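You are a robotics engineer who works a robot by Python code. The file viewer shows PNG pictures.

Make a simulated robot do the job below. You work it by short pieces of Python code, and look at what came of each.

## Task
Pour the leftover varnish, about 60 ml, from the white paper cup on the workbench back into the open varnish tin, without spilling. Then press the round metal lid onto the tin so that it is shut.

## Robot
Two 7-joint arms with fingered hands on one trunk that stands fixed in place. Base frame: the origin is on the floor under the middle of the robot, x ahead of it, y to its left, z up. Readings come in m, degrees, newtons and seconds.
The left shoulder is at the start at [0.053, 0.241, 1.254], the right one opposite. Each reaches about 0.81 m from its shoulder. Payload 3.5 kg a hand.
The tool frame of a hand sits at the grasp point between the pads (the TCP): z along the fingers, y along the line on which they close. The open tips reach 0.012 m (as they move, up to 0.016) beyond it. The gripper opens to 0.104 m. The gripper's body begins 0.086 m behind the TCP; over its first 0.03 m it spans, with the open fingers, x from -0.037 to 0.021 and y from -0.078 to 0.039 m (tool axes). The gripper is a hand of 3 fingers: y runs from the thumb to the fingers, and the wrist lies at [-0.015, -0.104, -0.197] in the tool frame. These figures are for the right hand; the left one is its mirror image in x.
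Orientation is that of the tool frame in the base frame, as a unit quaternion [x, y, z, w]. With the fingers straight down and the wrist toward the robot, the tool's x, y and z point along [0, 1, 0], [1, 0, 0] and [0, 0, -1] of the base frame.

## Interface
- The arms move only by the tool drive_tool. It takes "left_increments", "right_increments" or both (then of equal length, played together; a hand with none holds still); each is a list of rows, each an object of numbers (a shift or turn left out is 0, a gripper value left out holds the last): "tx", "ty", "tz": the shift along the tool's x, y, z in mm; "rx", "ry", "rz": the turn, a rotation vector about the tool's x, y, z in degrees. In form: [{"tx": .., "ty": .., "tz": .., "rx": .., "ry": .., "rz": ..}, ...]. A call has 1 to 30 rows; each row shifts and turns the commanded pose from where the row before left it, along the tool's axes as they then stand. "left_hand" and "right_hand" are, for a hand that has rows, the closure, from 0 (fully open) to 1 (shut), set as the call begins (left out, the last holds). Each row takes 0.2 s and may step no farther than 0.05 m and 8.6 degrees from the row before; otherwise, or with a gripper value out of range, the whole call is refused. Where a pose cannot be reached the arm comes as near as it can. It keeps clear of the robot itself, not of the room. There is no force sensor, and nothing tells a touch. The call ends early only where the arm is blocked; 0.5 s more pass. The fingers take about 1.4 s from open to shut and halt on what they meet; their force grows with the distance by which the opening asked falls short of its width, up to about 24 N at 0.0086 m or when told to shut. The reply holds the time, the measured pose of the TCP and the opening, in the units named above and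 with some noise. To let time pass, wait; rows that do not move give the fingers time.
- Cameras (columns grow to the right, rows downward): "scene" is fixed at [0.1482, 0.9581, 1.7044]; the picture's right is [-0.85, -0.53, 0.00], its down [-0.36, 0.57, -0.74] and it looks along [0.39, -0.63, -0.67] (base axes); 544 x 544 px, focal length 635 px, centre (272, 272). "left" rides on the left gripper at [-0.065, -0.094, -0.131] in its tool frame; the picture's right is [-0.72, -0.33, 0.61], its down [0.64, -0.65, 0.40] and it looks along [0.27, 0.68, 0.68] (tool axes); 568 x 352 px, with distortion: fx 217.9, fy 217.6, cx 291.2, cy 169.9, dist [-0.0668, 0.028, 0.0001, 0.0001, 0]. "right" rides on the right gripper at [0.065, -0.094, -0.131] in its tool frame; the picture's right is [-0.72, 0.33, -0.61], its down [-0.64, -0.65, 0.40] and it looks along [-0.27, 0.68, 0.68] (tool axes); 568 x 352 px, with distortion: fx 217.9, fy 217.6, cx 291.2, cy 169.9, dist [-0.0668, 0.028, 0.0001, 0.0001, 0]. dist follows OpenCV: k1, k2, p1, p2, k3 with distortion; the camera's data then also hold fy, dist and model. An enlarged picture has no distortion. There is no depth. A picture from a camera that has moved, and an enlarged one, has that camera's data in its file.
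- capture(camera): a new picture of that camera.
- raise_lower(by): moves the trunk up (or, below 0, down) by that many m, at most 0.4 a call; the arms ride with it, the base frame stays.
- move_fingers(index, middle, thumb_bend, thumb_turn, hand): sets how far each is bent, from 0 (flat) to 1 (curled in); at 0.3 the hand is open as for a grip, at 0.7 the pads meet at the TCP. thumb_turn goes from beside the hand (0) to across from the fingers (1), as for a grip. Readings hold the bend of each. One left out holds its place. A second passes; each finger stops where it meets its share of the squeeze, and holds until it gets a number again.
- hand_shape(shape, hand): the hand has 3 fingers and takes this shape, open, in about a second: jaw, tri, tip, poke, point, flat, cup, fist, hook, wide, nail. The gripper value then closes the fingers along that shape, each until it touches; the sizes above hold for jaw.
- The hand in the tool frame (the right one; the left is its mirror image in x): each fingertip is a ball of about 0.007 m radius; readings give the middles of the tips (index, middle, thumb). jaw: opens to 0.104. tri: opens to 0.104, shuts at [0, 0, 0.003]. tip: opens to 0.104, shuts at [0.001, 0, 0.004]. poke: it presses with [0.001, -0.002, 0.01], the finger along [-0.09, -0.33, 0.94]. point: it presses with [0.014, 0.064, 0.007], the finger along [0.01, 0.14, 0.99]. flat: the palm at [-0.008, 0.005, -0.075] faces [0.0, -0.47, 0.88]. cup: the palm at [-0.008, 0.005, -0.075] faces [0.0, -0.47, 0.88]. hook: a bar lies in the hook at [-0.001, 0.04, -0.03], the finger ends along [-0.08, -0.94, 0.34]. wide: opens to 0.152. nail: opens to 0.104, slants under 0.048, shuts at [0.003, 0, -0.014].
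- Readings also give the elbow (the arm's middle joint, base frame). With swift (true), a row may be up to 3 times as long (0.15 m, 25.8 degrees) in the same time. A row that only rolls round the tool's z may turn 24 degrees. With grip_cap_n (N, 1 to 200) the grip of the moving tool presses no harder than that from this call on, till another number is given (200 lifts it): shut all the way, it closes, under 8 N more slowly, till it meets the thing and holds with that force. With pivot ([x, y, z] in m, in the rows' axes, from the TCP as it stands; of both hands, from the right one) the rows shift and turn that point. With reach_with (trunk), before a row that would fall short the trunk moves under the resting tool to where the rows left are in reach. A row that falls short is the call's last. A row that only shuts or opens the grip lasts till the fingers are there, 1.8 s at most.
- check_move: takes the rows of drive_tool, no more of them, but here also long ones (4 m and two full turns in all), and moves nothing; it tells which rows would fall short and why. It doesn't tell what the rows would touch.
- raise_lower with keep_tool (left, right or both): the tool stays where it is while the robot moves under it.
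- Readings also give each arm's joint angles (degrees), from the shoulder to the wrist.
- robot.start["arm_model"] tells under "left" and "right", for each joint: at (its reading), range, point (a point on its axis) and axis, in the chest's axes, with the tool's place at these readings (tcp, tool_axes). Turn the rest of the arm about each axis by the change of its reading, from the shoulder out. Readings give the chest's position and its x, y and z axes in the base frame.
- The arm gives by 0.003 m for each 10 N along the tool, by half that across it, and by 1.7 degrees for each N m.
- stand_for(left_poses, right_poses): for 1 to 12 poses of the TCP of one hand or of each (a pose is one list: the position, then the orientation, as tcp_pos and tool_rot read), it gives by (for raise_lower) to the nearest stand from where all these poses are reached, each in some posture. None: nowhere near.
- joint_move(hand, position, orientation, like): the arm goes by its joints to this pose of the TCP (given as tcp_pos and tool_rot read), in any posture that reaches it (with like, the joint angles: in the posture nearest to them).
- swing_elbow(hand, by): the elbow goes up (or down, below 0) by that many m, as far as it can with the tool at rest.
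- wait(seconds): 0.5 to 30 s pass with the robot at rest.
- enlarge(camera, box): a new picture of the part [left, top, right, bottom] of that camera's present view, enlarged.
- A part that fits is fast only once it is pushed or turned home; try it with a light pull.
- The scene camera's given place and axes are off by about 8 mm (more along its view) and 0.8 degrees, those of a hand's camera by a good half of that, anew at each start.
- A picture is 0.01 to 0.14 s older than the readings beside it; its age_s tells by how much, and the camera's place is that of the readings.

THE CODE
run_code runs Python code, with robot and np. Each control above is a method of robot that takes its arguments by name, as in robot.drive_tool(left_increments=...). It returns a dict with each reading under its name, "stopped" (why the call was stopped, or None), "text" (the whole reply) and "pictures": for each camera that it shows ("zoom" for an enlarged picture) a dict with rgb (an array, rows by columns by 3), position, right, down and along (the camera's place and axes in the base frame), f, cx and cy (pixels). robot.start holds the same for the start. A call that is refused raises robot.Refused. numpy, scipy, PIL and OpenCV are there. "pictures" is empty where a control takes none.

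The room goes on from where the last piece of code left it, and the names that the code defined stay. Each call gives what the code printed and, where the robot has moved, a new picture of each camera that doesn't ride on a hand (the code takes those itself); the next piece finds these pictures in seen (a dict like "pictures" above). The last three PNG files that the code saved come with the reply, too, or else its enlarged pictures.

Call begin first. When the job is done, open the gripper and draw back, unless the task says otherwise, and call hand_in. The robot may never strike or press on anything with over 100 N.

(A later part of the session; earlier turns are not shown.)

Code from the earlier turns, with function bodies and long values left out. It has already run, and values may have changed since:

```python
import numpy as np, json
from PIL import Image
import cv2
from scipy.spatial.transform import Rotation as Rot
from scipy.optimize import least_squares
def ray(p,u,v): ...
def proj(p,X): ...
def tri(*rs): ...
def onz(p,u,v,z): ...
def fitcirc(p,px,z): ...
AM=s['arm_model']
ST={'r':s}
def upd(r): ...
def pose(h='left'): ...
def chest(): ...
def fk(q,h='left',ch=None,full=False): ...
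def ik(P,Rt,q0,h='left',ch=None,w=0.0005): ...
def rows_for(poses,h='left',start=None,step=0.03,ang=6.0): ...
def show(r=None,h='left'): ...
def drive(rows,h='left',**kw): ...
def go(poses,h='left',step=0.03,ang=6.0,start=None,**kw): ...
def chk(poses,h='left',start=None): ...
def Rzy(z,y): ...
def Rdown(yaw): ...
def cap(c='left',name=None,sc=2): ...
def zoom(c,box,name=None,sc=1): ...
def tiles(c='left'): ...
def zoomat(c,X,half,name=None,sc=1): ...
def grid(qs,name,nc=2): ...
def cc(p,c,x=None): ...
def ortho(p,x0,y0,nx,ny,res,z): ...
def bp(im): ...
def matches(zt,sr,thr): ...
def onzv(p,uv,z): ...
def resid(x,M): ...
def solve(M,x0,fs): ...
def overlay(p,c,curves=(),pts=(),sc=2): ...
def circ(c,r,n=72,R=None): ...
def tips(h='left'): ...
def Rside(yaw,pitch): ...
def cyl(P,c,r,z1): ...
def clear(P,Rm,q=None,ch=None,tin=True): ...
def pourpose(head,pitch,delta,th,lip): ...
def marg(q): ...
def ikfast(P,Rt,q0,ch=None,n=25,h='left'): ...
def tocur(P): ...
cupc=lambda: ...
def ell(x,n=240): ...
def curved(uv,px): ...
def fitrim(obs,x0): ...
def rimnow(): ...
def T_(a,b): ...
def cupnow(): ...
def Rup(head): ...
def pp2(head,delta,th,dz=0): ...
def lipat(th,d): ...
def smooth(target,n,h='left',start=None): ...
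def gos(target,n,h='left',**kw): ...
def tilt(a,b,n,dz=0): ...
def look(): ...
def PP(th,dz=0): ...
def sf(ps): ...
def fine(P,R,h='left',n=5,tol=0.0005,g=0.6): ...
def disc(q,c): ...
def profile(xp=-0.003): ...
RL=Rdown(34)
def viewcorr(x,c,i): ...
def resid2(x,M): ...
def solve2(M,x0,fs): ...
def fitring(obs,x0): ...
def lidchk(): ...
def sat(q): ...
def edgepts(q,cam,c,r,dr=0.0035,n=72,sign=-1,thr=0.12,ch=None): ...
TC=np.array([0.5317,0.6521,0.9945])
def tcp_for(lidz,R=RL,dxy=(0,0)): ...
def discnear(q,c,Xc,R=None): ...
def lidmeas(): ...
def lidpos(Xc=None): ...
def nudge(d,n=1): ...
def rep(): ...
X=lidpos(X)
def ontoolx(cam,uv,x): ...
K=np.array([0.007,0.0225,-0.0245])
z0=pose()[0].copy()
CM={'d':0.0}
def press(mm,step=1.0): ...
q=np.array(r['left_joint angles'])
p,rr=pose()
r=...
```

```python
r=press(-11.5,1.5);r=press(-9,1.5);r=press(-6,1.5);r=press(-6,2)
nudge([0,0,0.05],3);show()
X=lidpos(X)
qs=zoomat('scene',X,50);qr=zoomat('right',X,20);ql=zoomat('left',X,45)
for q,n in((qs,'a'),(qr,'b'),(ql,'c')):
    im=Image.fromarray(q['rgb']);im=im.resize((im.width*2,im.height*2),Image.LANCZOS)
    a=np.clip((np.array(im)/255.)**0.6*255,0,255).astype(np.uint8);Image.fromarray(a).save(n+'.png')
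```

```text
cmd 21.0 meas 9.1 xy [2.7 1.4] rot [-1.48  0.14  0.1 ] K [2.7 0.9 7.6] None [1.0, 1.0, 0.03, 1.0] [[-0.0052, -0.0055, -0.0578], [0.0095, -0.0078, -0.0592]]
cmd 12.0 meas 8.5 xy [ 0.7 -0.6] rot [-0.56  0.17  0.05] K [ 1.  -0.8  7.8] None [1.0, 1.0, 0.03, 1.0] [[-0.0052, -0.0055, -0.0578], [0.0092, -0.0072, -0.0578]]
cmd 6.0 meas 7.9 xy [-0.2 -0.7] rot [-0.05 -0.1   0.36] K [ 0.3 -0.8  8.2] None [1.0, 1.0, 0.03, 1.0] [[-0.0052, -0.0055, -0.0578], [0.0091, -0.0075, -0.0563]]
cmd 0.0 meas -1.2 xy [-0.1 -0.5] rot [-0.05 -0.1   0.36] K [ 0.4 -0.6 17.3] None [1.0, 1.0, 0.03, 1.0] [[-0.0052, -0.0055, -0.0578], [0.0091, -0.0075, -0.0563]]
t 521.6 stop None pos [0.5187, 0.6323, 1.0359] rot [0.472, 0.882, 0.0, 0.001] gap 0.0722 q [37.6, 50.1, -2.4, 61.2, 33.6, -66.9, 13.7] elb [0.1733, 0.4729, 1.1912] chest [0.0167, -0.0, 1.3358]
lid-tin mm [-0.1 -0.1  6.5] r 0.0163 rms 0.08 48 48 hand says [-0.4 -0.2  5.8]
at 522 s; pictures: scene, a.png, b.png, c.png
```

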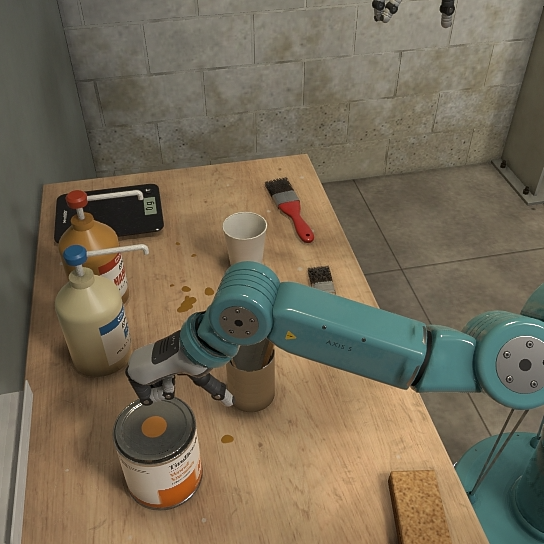

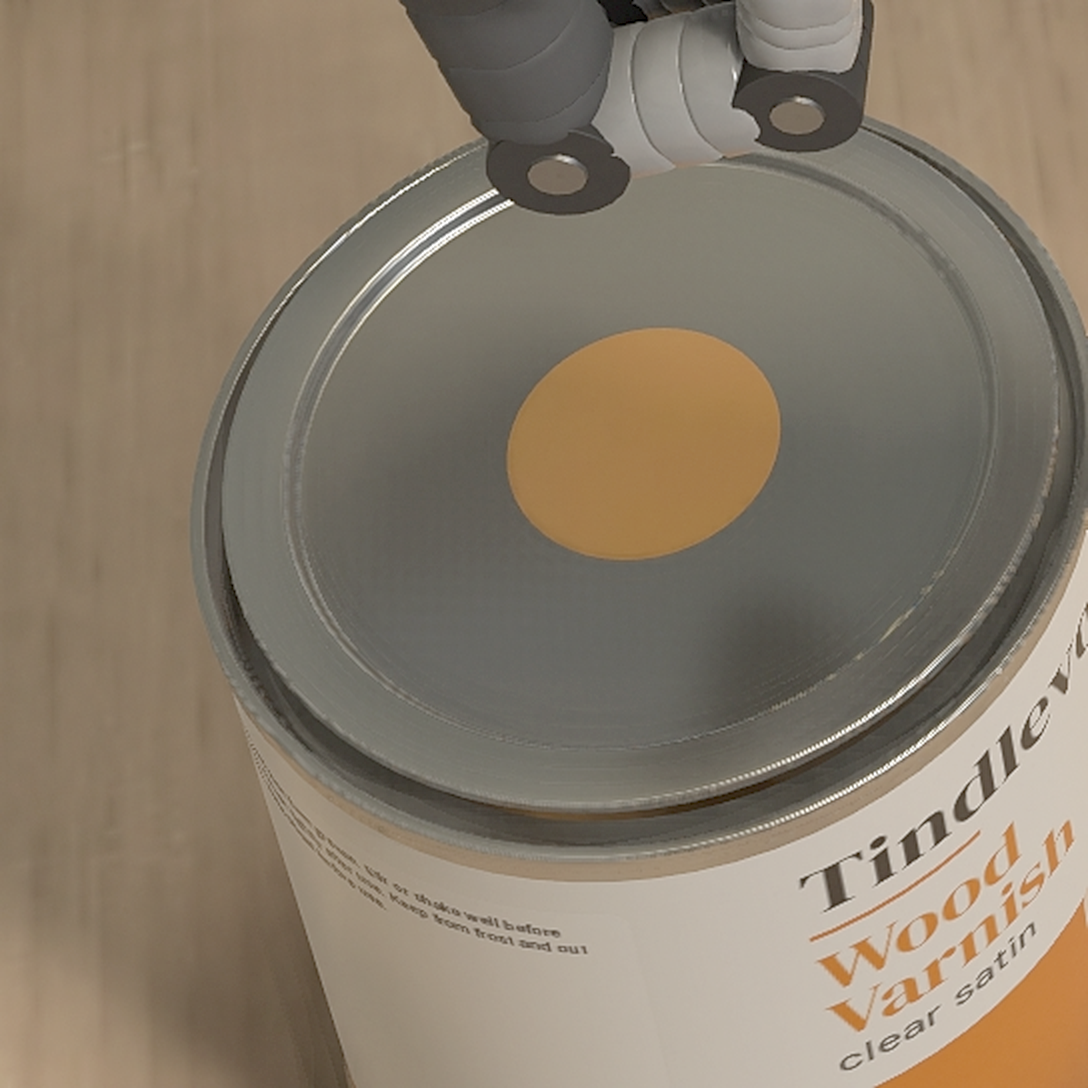

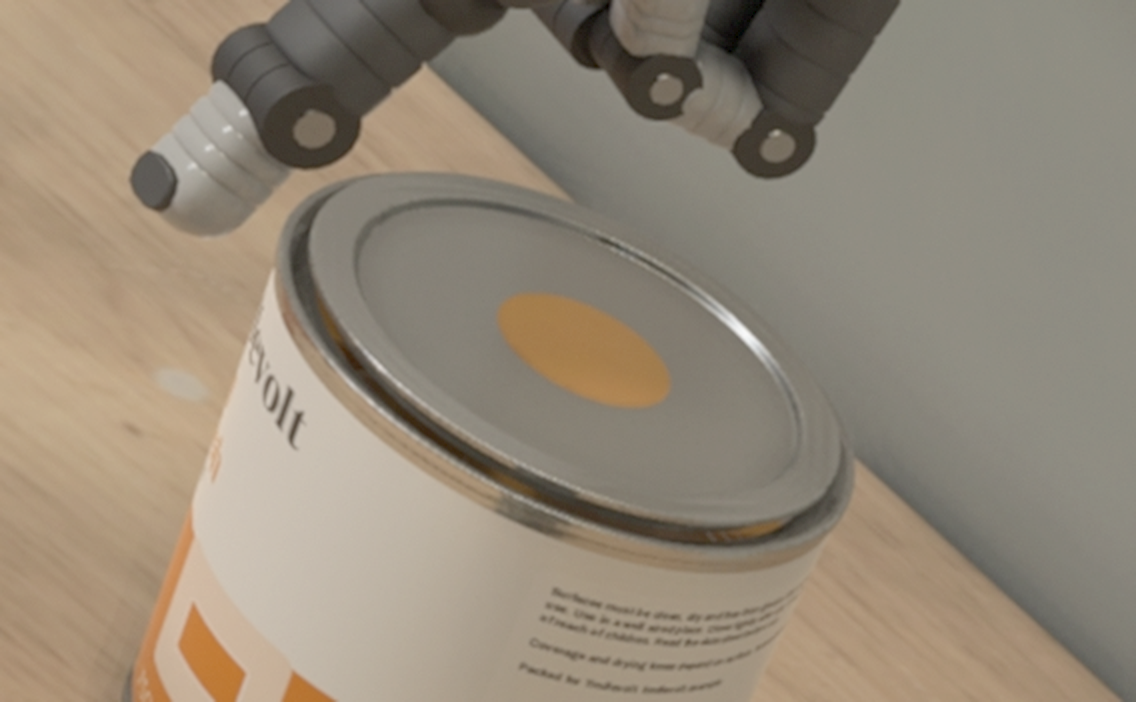

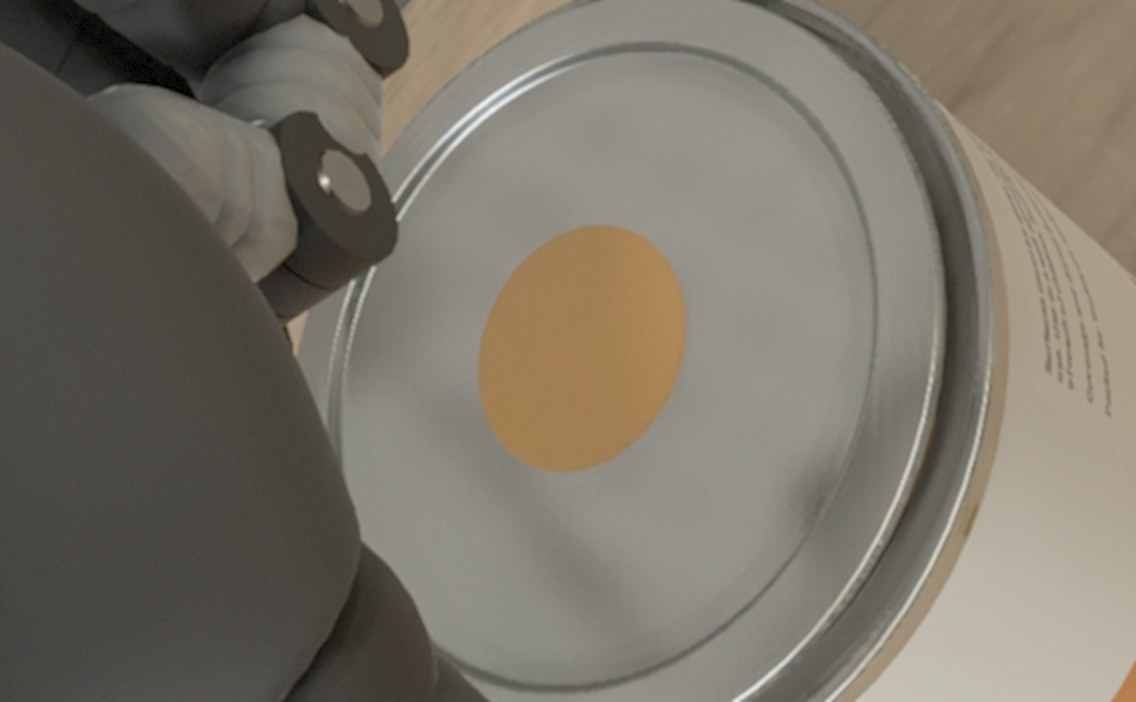

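```python
def over(dx,dy,h=0.006,R=None):
    global z0
    R=R or RL
    off=RL.apply([dx,dy,0.0]);P=np.r_[TC[:2]+off[:2],1.0015]-R.apply(K)
    p,_=pose()
    go([(np.r_[p[:2],max(p[2],P[2]+0.015)],R),(P+[0,0,0.015],R),(P+[0,0,h+0.002],R)],step=0.01)
    fine(P+[0,0,h],R,tol=0.001,n=3)
    z0=pose()[0].copy();CM['d']=0.0
def look(n1='a',n2='b',g=0.7):
    qs=zoomat('scene',TC+[0,0,0.003],55);qr=zoomat('right',TC+[0,0,0.003],22)
    for q,n in((qs,n1),(qr,n2)):
        im=Image.fromarray(q['rgb']);im=im.resize((im.width*2,im.height*2),Image.LANCZOS)
        Image.fromarray(np.clip((np.array(im)/255.)**g*255,0,255).astype(np.uint8)).save(n+'.png')
    return qs,qr
over(0.003,-0.037)
r=press(9,1.0);r=press(4)
for i in range(3):
    r=press(3)
    if (z0-pose()[0])[2]>0.0095 or r['stopped']: break
look()
```

```text
err mm [-0.109   0.1881 -1.1   ] deg 0.31
t 523.6 stop None pos [0.4845, 0.6157, 0.9839] rot [0.467, 0.884, 0.0, 0.0] gap 0.0722 q [21.9, 50.0, 2.8, 71.1, 33.6, -63.4, 20.0] elb [0.1263, 0.4721, 1.1617] chest [0.017, -0.0008, 1.3362]
fine 0 [-0.109   0.1881  0.9   ] 0.31
cmd 9.0 meas 6.5 xy [-2.1  1. ] rot [-0.1   0.05 -0.36] K [-34.7 -17.    7.4] None [1.0, 1.0, 0.03, 1.0] [[-0.0052, -0.0055, -0.0578], [0.0091, -0.0075, -0.0563]]
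cmd 13.0 meas 6.8 xy [-1.6  1.4] rot [-0.46  0.11 -0.31] K [-34.3 -16.7   7.3] None [1.0, 1.0, 0.03, 1.0] [[-0.0052, -0.0055, -0.0578], [0.0091, -0.0075, -0.0563]]
cmd 16.0 meas 6.8 xy [0.3 0.6] rot [-0.97  0.13 -0.31] K [-32.6 -17.6   7.5] None [1.0, 1.0, 0.03, 1.0] [[-0.0052, -0.0055, -0.0578], [0.0094, -0.0079, -0.058]]
cmd 19.0 meas 6.9 xy [1.7 2.5] rot [-1.33  0.19 -0.21] K [-31.3 -15.9   7.5] None [1.0, 1.0, 0.03, 1.0] [[-0.0052, -0.0055, -0.0578], [0.0094, -0.0079, -0.058]]
cmd 22.0 meas 7.1 xy [1.9 2.6] rot [-1.58  0.19 -0.21] K [-31.1 -15.8   7.4] None [1.0, 1.0, 0.03, 1.0] [[-0.0052, -0.0055, -0.0578], [0.0097, -0.0073, -0.0593]]
at 529 s; pictures: scene, a.png, b.png
```

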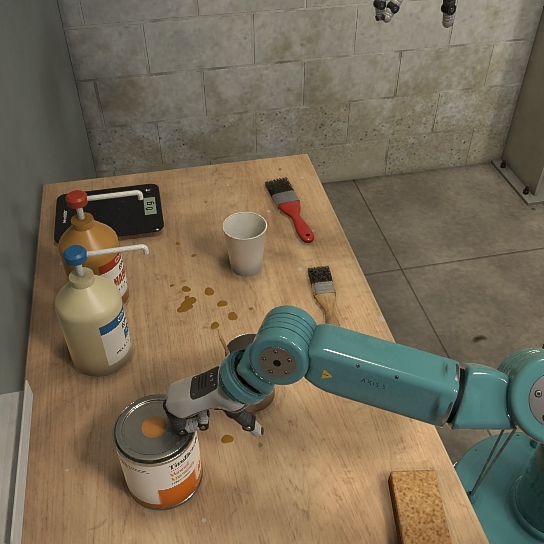

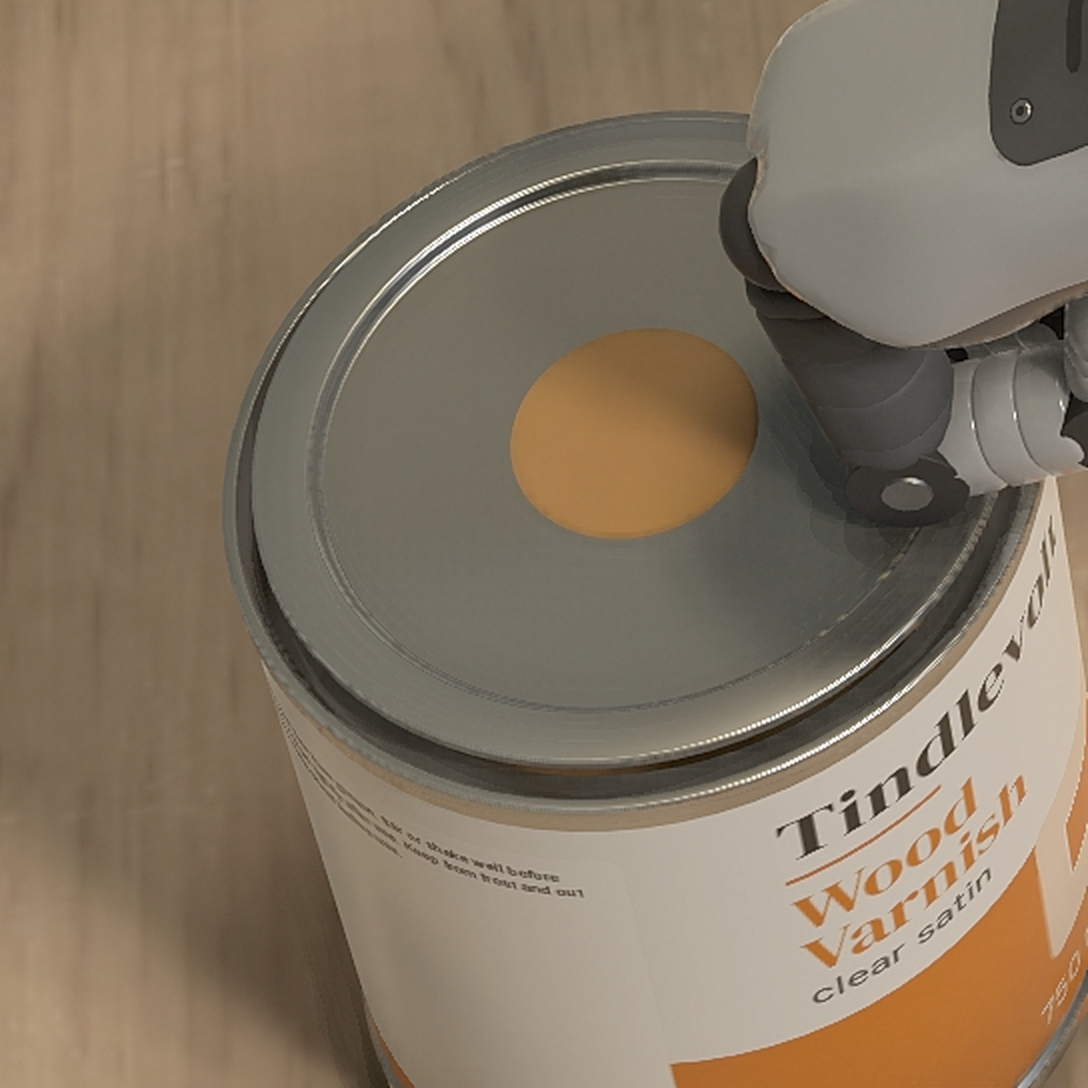

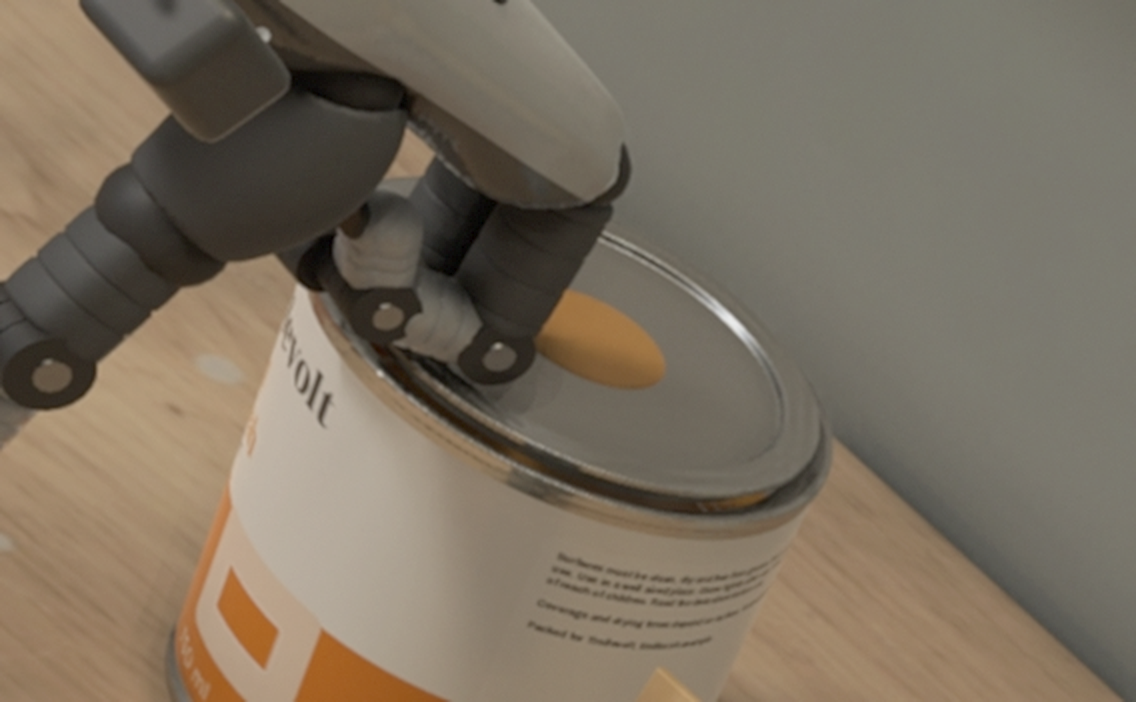

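```python
LOG=[]
for i in range(3):
    r=press(3);LOG.append((CM['d'],r['left_joint angles'],r['chest position'],r['chest axes'],pose()))
    if (z0-pose()[0])[2]>0.0098 or r['stopped']: break
print(r['left_joint angles'],r['chest position'],r['chest axes'])
look()
```

```text
cmd 25.0 meas 7.2 xy [1.4 1.9] rot [-1.89  0.35 -0.31] K [-31.8 -16.6   7.5] None [1.0, 1.0, 0.03, 1.0] [[-0.0052, -0.0055, -0.0578], [0.0097, -0.0073, -0.0593]]
cmd 28.0 meas 7.3 xy [1.5 2.1] rot [-2.3   0.31 -0.31] K [-31.8 -16.5   7.5] None [1.0, 1.0, 0.03, 1.0] [[-0.0052, -0.0055, -0.0578], [0.0097, -0.0073, -0.0593]]
cmd 31.0 meas 7.1 xy [2.6 3.7] rot [-2.71  0.27 -0.31] K [-30.9 -15.    7.9] None [1.0, 1.0, 0.03, 1.0] [[-0.0052, -0.0055, -0.0578], [0.0102, -0.0084, -0.0604]]
[21.4, 48.6, 2.6, 69.2, 31.5, -58.6, 20.0] [0.0142, -0.0032, 1.3359] [[0.999, 0.0001, -0.045], [0.0, 1.0, 0.0027], [0.045, -0.0027, 0.999]]
at 531 s; pictures: scene, a.png, b.png
```

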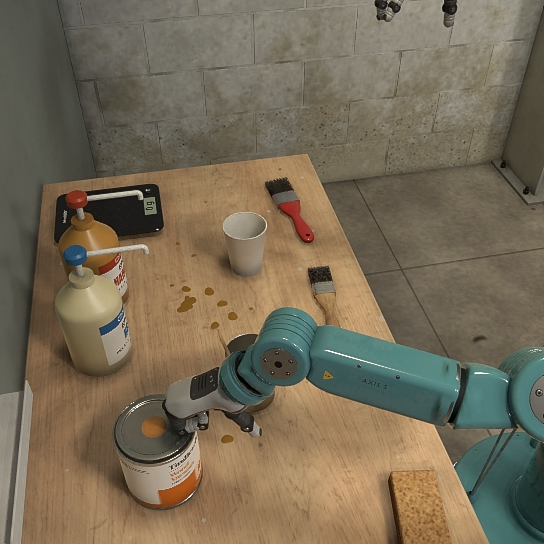

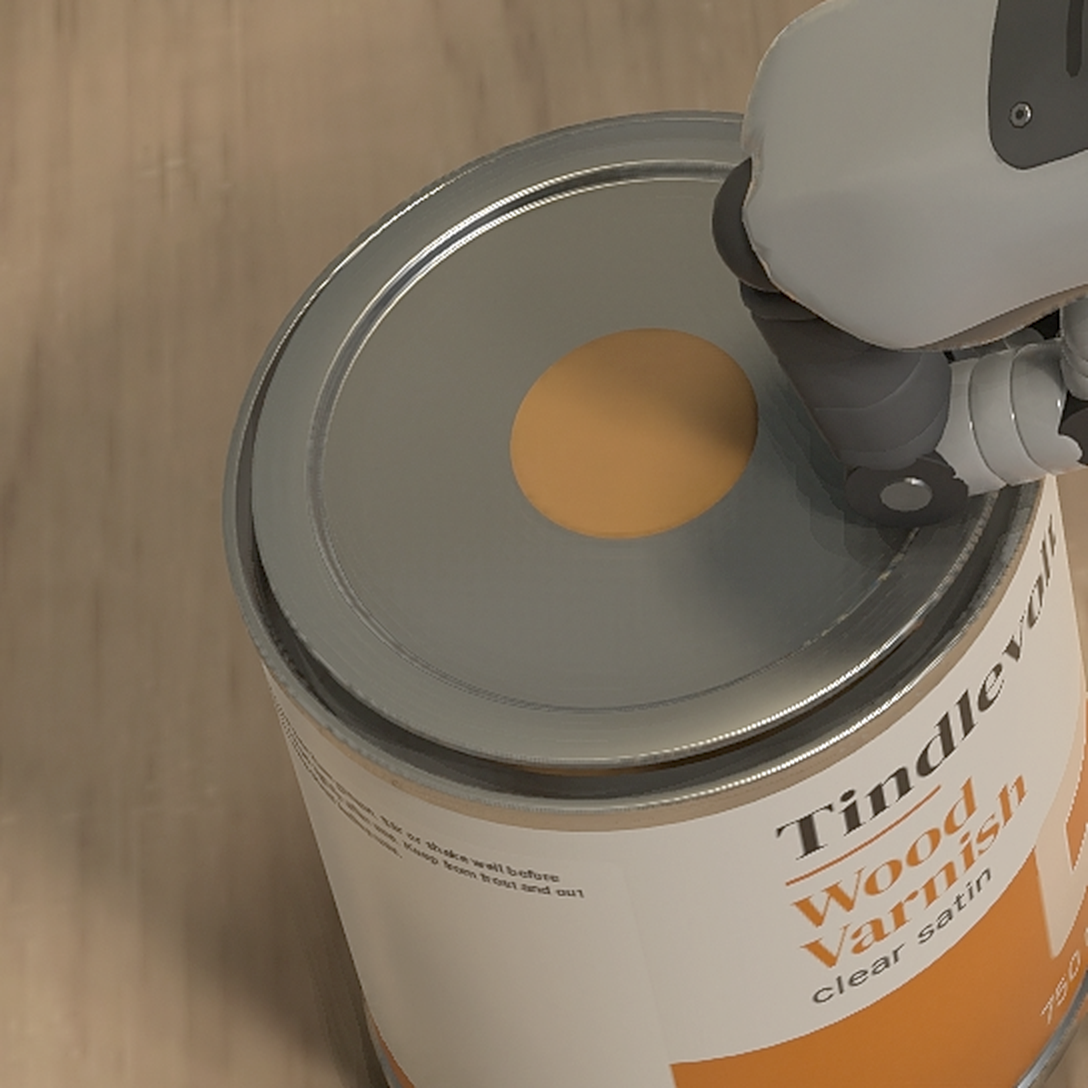

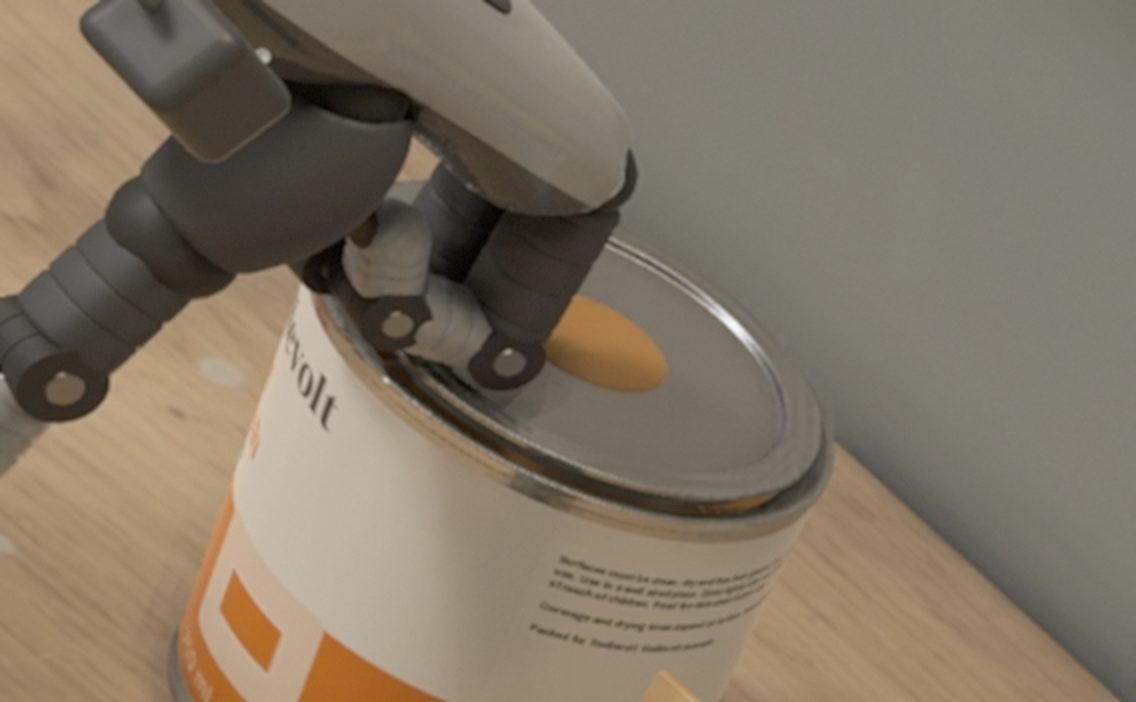

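```python
LOGU=[]
for mm in (-8,-8,-6,-5,-5):
    r=press(mm,1.5);LOGU.append((CM['d'],r['left_joint angles'],r['chest position'],r['chest axes'],pose()))
    print(r['left_joint angles'],r['chest position'],r['chest axes'][1],r['chest axes'][2])
for mm in (-8,-8,-8):
    r=press(mm,2);LOGU.append((CM['d'],r['left_joint angles'],r['chest position'],r['chest axes'],pose()))
    print(r['left_joint angles'],r['chest position'],r['chest axes'][1],r['chest axes'][2])
print(AM['left'])
print(robot.start['text'][:3000])
```

```text
cmd 23.0 meas 8.2 xy [0.6 3.5] rot [-1.94  0.25 -0.31] K [-32.6 -15.    6.5] None [1.0, 1.0, 0.03, 1.0] [[-0.0052, -0.0055, -0.0578], [0.0102, -0.0083, -0.0587]]
[21.3, 48.9, 2.7, 69.7, 32.0, -59.8, 20.0] [0.0149, -0.0028, 1.3371] [0.0, 1.0, 0.0017] [0.0459, -0.0017, 0.9989]
cmd 15.0 meas 7.4 xy [-0.3  0.6] rot [-0.92  0.23 -0.21] K [-33.1 -17.7   6.9] None [1.0, 1.0, 0.03, 1.0] [[-0.0052, -0.0055, -0.0578], [0.0096, -0.0073, -0.0581]]
[21.4, 49.1, 2.8, 70.2, 32.5, -61.1, 19.9] [0.0163, -0.0021, 1.3358] [0.0, 1.0, 0.0008] [0.0467, -0.0008, 0.9989]
cmd 9.0 meas 6.7 xy [-1.2  1. ] rot [-0.36  0.06 -0.31] K [-33.9 -17.    7.3] None [1.0, 1.0, 0.03, 1.0] [[-0.0052, -0.0055, -0.0578], [0.0096, -0.0073, -0.0581]]
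[21.8, 49.2, 2.6, 70.1, 32.9, -61.9, 19.8] [0.0179, -0.0011, 1.3359] [0.0, 1.0, 0.0002] [0.047, -0.0002, 0.9989]
cmd 4.0 meas 3.3 xy [-1.8  0.2] rot [ 0.1  -0.05 -0.21] K [-34.3 -17.7  10.6] None [1.0, 1.0, 0.03, 1.0] [[-0.0052, -0.0055, -0.0578], [0.0096, -0.0064, -0.0566]]
[21.5, 49.5, 2.9, 70.8, 33.3, -62.8, 19.9] [0.0182, -0.0008, 1.3359] [0.0, 1.0, 0.0] [0.0473, 0.0, 0.9989]
cmd -1.0 meas 0.1 xy [-1.5  0.4] rot [-0.05 -0.1  -0.21] K [-34.1 -17.5  13.8] None [1.0, 1.0, 0.03, 1.0] [[-0.0052, -0.0055, -0.0578], [0.0096, -0.0064, -0.0566]]
[21.8, 49.8, 2.9, 71.2, 33.5, -63.3, 19.9] [0.0183, -0.0008, 1.3359] [0.0, 1.0, 0.0] [0.0474, 0.0, 0.9989]
cmd -9.0 meas -9.2 xy [-0.8 -0.6] rot [ 0.1  -0.05 -0.21] K [-33.3 -18.5  23.1] None [1.0, 1.0, 0.03, 1.0] [[-0.0052, -0.0055, -0.0578], [0.0096, -0.0064, -0.0566]]
[22.0, 50.4, 3.2, 72.2, 33.8, -64.6, 20.1] [0.0183, -0.0008, 1.3359] [0.0, 1.0, 0.0] [0.0473, 0.0, 0.9989]
cmd -17.0 meas -18.0 xy [-2.3  1.2] rot [-0.05 -0.1  -0.21] K [-34.9 -16.7  31.9] None [1.0, 1.0, 0.03, 1.0] [[-0.0052, -0.0055, -0.0578], [0.0096, -0.0064, -0.0566]]
[22.1, 50.9, 3.4, 73.0, 34.1, -65.7, 20.3] [0.0182, -0.0008, 1.3359] [0.0, 1.0, 0.0] [0.0473, 0.0, 0.9989]
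cmd -25.0 meas -24.3 xy [-1.8  0. ] rot [-0.05 -0.1  -0.21] K [-34.4 -17.9  38.2] None [1.0, 1.0, 0.03, 1.0] [[-0.0052, -0.0055, -0.0578], [0.0096, -0.0064, -0.0566]]
[22.4, 51.5, 3.6, 73.9, 34.4, -67.0, 20.4] [0.0183, -0.0008, 1.3359] [0.0, 1.0, 0.0] [0.0474, 0.0, 0.9989]
{'at': [19.76, 78.46, 28.97, 119.68, 83.66, -100.49, 24.07], 'range': [[-66.0, 170.0], [-23.0, 147.0], [-147.0, 147.0], [2.0, 144.0], [-164.0, 164.0], [-115.0, 115.0], [-172.0, 172.0]], 'point': [[0.02, 0.1735, 0.0], [0.02, 0.2405, 0.0], [0.0261, 0.3292, -0.017], [0.0595, 0.5388, -0.0355], [0.1189, 0.5289, 0.0362], [0.2216, 0.453, 0.1759], [0.2585, 0.453, 0.1352]], 'axis': [[0.0, -1.0, 0.0], [0.9411, 0.0, 0.3381], [-0.0676, -0.9798, 0.1883], [0.7456, -0.1751, -0.643], [-0.5424, 0.4009, -0.7382], [-0.3023, -0.9131, -0.2738], [-0.6719, 0.0004, 0.7406]], 'slides': [False, False, False, False, False, False, False], 'tcp': [0.3435, 0.4378, -0.011], 'tool_axes': [[0.0003, 1.0, -0.0003], [0.9959, -0.0003, 0.0909], [0.0909, -0.0003, -0.9959]]}
clock: 0.0
left_tcp_pos: [0.3739, 0.4373, 1.2141]
left_tool_rot: [0.707, 0.707, 0.0, 0.0]
left_finger_gap: 0.1038
left_shape: jaw
left_bend: [0.3, 0.3, 0.3, 0.97]
left_fingertips: [[-0.0059, 0.0577, 0.003], [0.0113, 0.0598, 0.0039], [0.0007, -0.0592, 0.0026]]
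left_joint angles: [19.8, 78.5, 29.0, 119.7, 83.7, -100.5, 24.1]
left_elbow: [0.0858, 0.5408, 1.2137]
right_tcp_pos: [0.5321, 0.0062, 1.2547]
right_tool_rot: [0.707, 0.707, 0.0, 0.0]
right_finger_gap: 0.1036
right_shape: jaw
right_bend: [0.3, 0.3, 0.3, 0.97]
right_fingertips: [[0.0059, 0.0584, 0.003], [-0.011, 0.059, 0.0041], [0.0001, -0.0593, 0.0021]]
right_joint angles: [112.9, 8.1, -75.6, 79.2, -111.1, 97.2, -112.6]
right_elbow: [0.3386, -0.2545, 1.3543]
trunk travel left (down, up): [-0.35, 0.404]
chest position: [0.0325, 0.0007, 1.2562]
chest axes: [[0.9959, 0.0, -0.0909], [0.0, 1.0, 0.0], [0.0909, 0.0, 0.9959]]
at 541 s; pictures: scene
```

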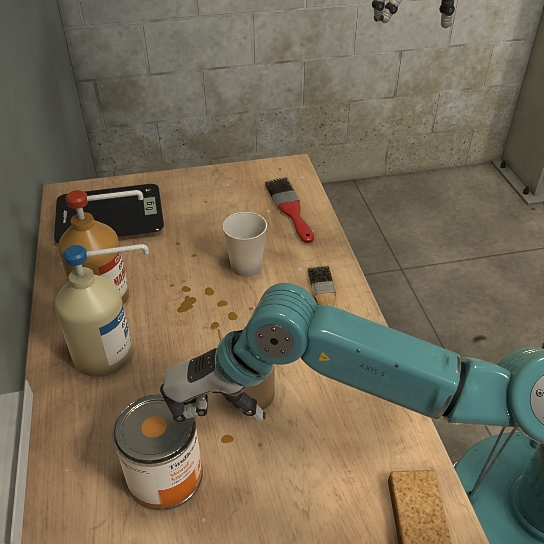

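```python
def jac(q,pt_tool,ch=None):
    J=np.zeros((6,7));P0,R0=fk(q,'left',ch);X0=P0+R0@pt_tool
    for i in range(7):
        q2=np.array(q,float);q2[i]+=0.01;P,R_=fk(q2,'left',ch)
        J[:3,i]=(P+R_@pt_tool-X0)/np.radians(0.01);J[3:,i]=Rot.from_matrix(R_@R0.T).as_rotvec()/np.radians(0.01)
    return J
# free-space line
ds=np.array([l[0] for l in LOGU[3:]]);Q=np.array([l[1] for l in LOGU[3:]])
zs=np.array([(z0-l[4][0])[2] for l in LOGU[3:]])*1000
sl=np.array([np.polyfit(zs,Q[:,i],1) for i in range(7)]);print(sl[:,0].round(4))
q4=sl[:,1]+sl[:,0]*4;Pq,Rq=fk(q4,'left')
# continue to 31 with exact IK nearest to linear extrapolation
qg=sl[:,1]+sl[:,0]*31
def res(q):
    P,R_=fk(q,'left');return np.r_[(P-(Pq-[0,0,0.027]))*1000,np.degrees(Rot.from_matrix(R_@Rq.T).as_rotvec())*5,(q-qg)*0.01]
qc=least_squares(res,qg).x;print(qc.round(2))
qm=np.array(LOG[-1][1]);print('dq',(qm-qc).round(2))
Kc=np.array([0.012,0.02,-0.0245]);J=jac(qm,Kc)
ex,ey=RL.apply([1,0,0]),RL.apply([0,1,0])
for nm,f in (('up',[0,0,1]),('y',ey),('x',ex)): print(nm,(J[:3].T@np.array(f)).round(3))
dx=jac(qm,np.zeros(3))@np.radians(qm-qc);print('TCP defl from arm (tool axes)',(RL.inv().apply(dx[:3])*1000).round(1),np.degrees(RL.inv().apply(dx[3:])).round(2))
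```

```text
[-0.0276 -0.0691 -0.0262 -0.1087 -0.0378  0.1468 -0.0194]
[ 21.44  47.6    1.96  67.04  32.34 -58.57  18.99]
dq [-0.04  1.    0.64  2.16 -0.84 -0.03  1.01]
up [ 0.462  0.38   0.261  0.294 -0.036  0.124  0.002]
y [ 0.279  0.154  0.123  0.068 -0.048  0.157  0.002]
x [-0.188  0.459  0.18  -0.303 -0.173 -0.072 -0.005]
TCP defl from arm (tool axes) [  1.3   8.2 -19.8] [-2.55  0.3  -0.1 ]
at 541 s; pictures: none, as the robot has not moved
```

```python
p,_=pose();go([(np.r_[p[:2],1.06],RL),(np.array([0.5306,0.624,1.06]),RL)],step=0.015)
upd(robot.hand_shape(shape='wide',hand='left'));upd(robot.wait(seconds=0.7))
upd(robot.move_fingers(index=0.1,middle=0.19,hand='left'));upd(robot.wait(seconds=0.5))
ft=np.array(ST['r']['left_fingertips']);print(ft)
X=lidpos(X)
dirn=np.array([np.cos(np.radians(30)),np.sin(np.radians(30))])
tipT=np.r_[TC[:2]+dirn*0.061,1.0075]
P=tipT-RL.apply(ft[1]);print(P,(P+RL.apply(ft)-TC).round(4))
go([(P+[0,0,0.02],RL)],step=0.012);fine(P+[0,0,0.012],RL,tol=0.0008,n=3)
go([(P,RL)],step=0.004);rep()
X=lidpos(X)
```

```text
err mm [ 1.6  1.  -0.7] deg 0.24
t 542.6 stop None pos [0.5322, 0.625, 1.0593] rot [0.468, 0.884, -0.001, 0.0] gap 0.0722 q [42.9, 49.5, -4.7, 60.5, 32.0, -70.2, 14.6] elb [0.1826, 0.4691, 1.2018] chest [0.0183, -0.0008, 1.3359]
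[[-0.0097  0.0856 -0.0128]
 [ 0.0112  0.0778 -0.0008]
 [ 0.     -0.0827 -0.0162]]
lid-tin mm [ 0.4 -0.6  5.3] r 0.0162 rms 1.27 48 23 hand says [-0.1 -0.1  6.5]
[0.5263 0.6298 1.0067] [[ 0.071   0.0175  0.025 ]
 [ 0.0528  0.0305  0.013 ]
 [-0.074  -0.0685  0.0284]]
err mm [-0.6914 -1.1096  0.3   ] deg 0.31
t 546.9 stop None pos [0.5256, 0.6287, 1.027] rot [0.472, 0.882, 0.0, 0.0] gap 0.1537 q [39.0, 48.8, -3.6, 58.8, 32.6, -65.3, 13.6] elb [0.1771, 0.4678, 1.1898] chest [0.0184, -0.0007, 1.3359]
fine 2 [0.5086 0.2904 1.    ] 0.26
err mm [-0.8914  0.8904  1.3   ] deg 0.26
t 549.9 stop None pos [0.5254, 0.6307, 1.008] rot [0.469, 0.883, -0.001, 0.002] gap 0.1537 q [38.3, 47.7, -3.6, 56.2, 32.4, -62.2, 13.2] elb [0.1799, 0.4634, 1.185] chest [0.0182, -0.0008, 1.3359]
tip r 0.0607 z 1.0088 ang 31.2 [0.0112, 0.0778, -0.0008] thumb r 0.1009
lid-tin mm [ 0.2 -1.1  4.2] r 0.0162 rms 1.22 48 46 hand says [ 0.4 -0.6  5.3]
at 550 s; pictures: scene, 992_zoom.png, 999_zoom.png, 1001_zoom.png
```

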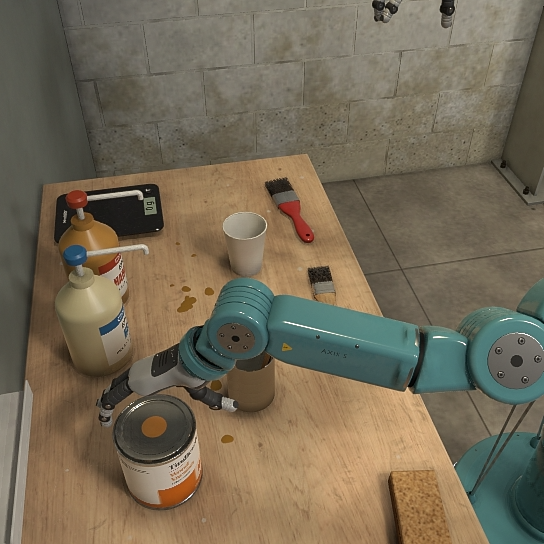

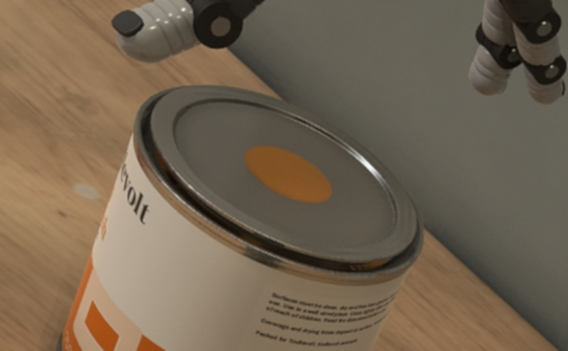

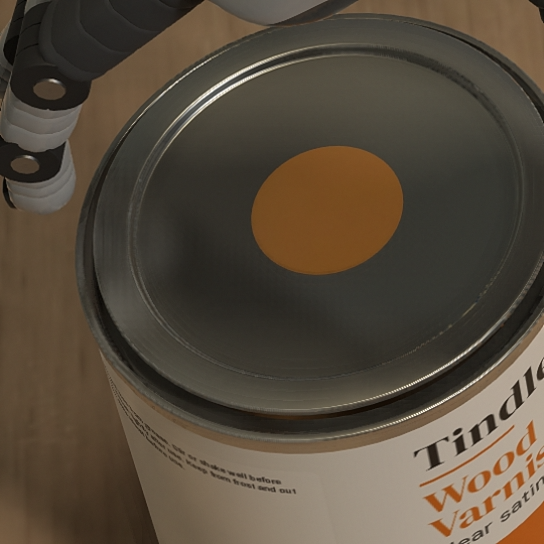

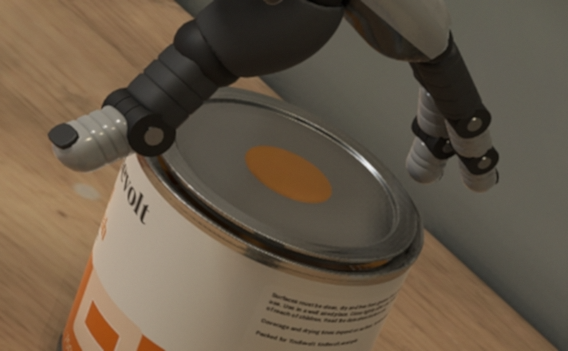

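```python
BOX=[105,385,215,495]
def sm(ref=None,pr=True,z=1.0003):
    q=zoom('scene',BOX);c=cc(q,'scene')
    ps=edgepts(q,c,np.r_[TC[:2],z],0.016,dr=0.006,n=64,thr=0.18)
    f_,e=fitcirc(c,ps,z)
    g=cv2.cvtColor(q['rgb'],cv2.COLOR_RGB2GRAY).astype(np.float32)
    sh=None
    if ref is not None:
        g0=cv2.cvtColor(ref['rgb'],cv2.COLOR_RGB2GRAY).astype(np.float32)
        a,b=g0[425:530,160:500],g[425:530,160:500]
        w=cv2.createHanningWindow(a.shape[::-1],cv2.CV_32F);sh=np.round(cv2.phaseCorrelate(a-a.mean(),b-b.mean(),w)[0],2)
    if pr: print('lid xy mm',((f_[:2]-TC[:2])*1000).round(2),'r',round(f_[2],4),'e',round(e,2),len(ps),'tin shift px',sh)
    return q
REF=sm()
for m in (0.205,0.215,0.222):
    upd(robot.move_fingers(middle=m,hand='left'));print(m,end=' ');rep();q=sm(REF)
Image.fromarray(q['rgb']).save('a.png')
```

```text
lid xy mm [ 0.37 -0.39] r 0.0163 e 0.0 64 tin shift px None
0.205 tip r 0.0592 z 1.0074 ang 31.1 [0.0112, 0.0764, 0.0006] thumb r 0.101
lid xy mm [ 0.38 -0.38] r 0.0163 e 0.0 64 tin shift px [-0.   -0.01]
0.215 tip r 0.0574 z 1.0069 ang 30.4 [0.0105, 0.0745, 0.0011] thumb r 0.1009
lid xy mm [ 0.4  -0.38] r 0.0163 e 0.0 64 tin shift px [ 0. -0.]
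0.222 tip r 0.0563 z 1.0076 ang 30.2 [0.0105, 0.0733, 0.0005] thumb r 0.1008
lid xy mm [ 0.38 -0.36] r 0.0163 e 0.0 64 tin shift px [0.03 0.  ]
at 553 s; pictures: scene, a.png
```

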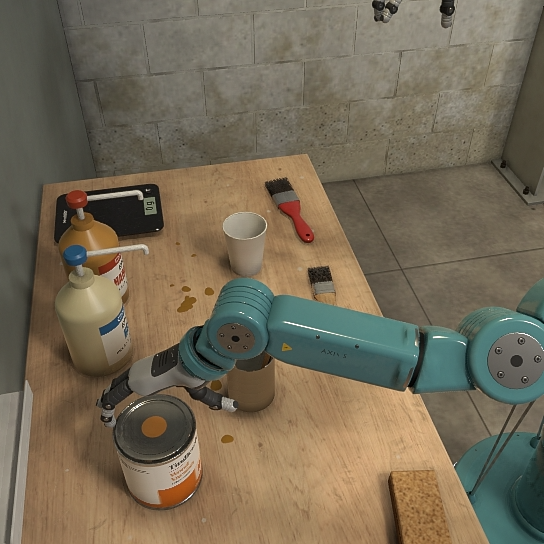

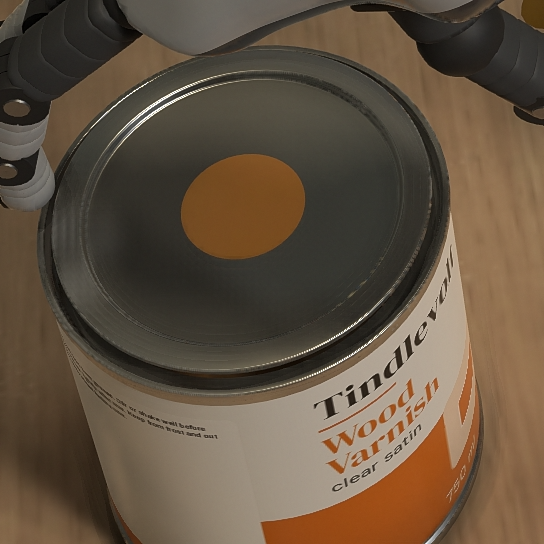

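```python
for m in (0.23,0.238):
    upd(robot.move_fingers(middle=m,hand='left'));print(m,end=' ');rep();q=sm(REF)
    c=cc(q,'scene');f_,e=fitcirc(c,edgepts(q,c,np.r_[TC[:2],1.0003],0.016,dr=0.006,n=64,thr=0.18),1.0003)
    if np.linalg.norm((f_[:2]-TC[:2])*1000-[0.38,-0.38])>0.4: break
Image.fromarray(q['rgb']).save('a.png');qr=zoomat('right',TC,22,'b',2)
```

```text
0.23 tip r 0.0513 z 1.0058 ang 31.0 [0.0112, 0.069, 0.0022] thumb r 0.1015
lid xy mm [ 0.36 -0.39] r 0.0163 e 0.0 64 tin shift px [ 0.05 -0.02]
0.238 tip r 0.0536 z 1.0061 ang 31.0 [0.0109, 0.0715, 0.0021] thumb r 0.1017
lid xy mm [ 0.37 -0.4 ] r 0.0163 e 0.0 64 tin shift px [ 0.06 -0.03]
at 555 s; pictures: scene, a.png, b.png
```

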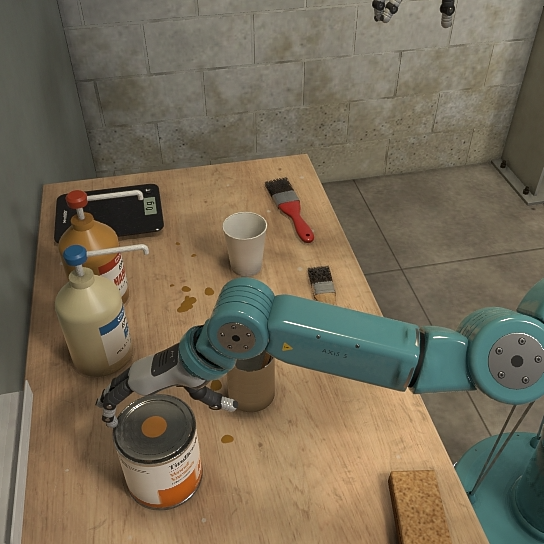

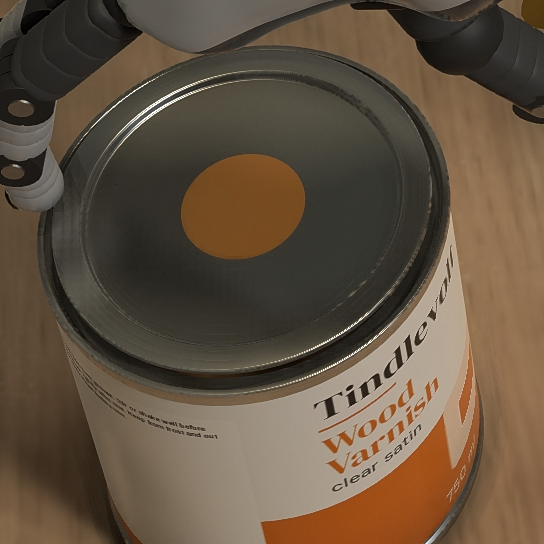

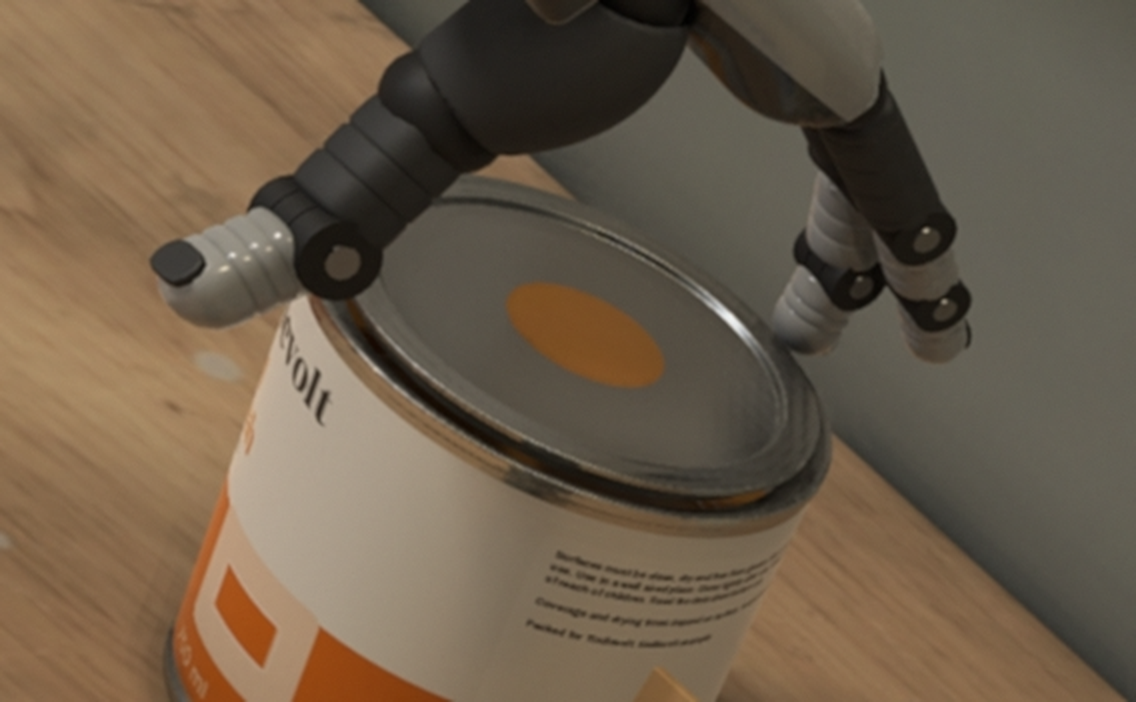

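```python
Xl=np.r_[TC[:2]+[0.0004,-0.0004],1.0003]
ql=zoomat('left',Xl,70);cl=cc(ql,'left')
pl_=edgepts(ql,cl,Xl,0.016,dr=0.006,n=64,thr=0.15);print(len(pl_))
def f(x):
    E=circ(x,0.0162,240);return curved(proj(cl,E),np.array(pl_,float))
r_=least_squares(f,Xl,x_scale=0.001,loss='soft_l1',f_scale=0.5);print('lid by hand cam - Xl (mm)',((r_.x-Xl)*1000).round(1),np.sqrt((r_.fun**2).mean()))
t=tips()
qs=zoomat('scene',t[1],20);qr=zoomat('right',t[1],10)
Image.fromarray(overlay(qs,'scene',[circ(Xl+[0,0,0.0007],0.0493,200)],[(t[1],0.007)])).save('a.png')
Image.fromarray(overlay(ql,'left',[circ(Xl+[0,0,0.0007],0.0493,200)],[(t[1],0.007)])).save('b.png')
Image.fromarray(qr['rgb']).resize((1136,702),Image.LANCZOS).save('c.png')
```

```text
64
lid by hand cam - Xl (mm) [-0.1  0.3  1.3] 0.25201324629525984
at 555 s; pictures: a.png, b.png, c.png
```

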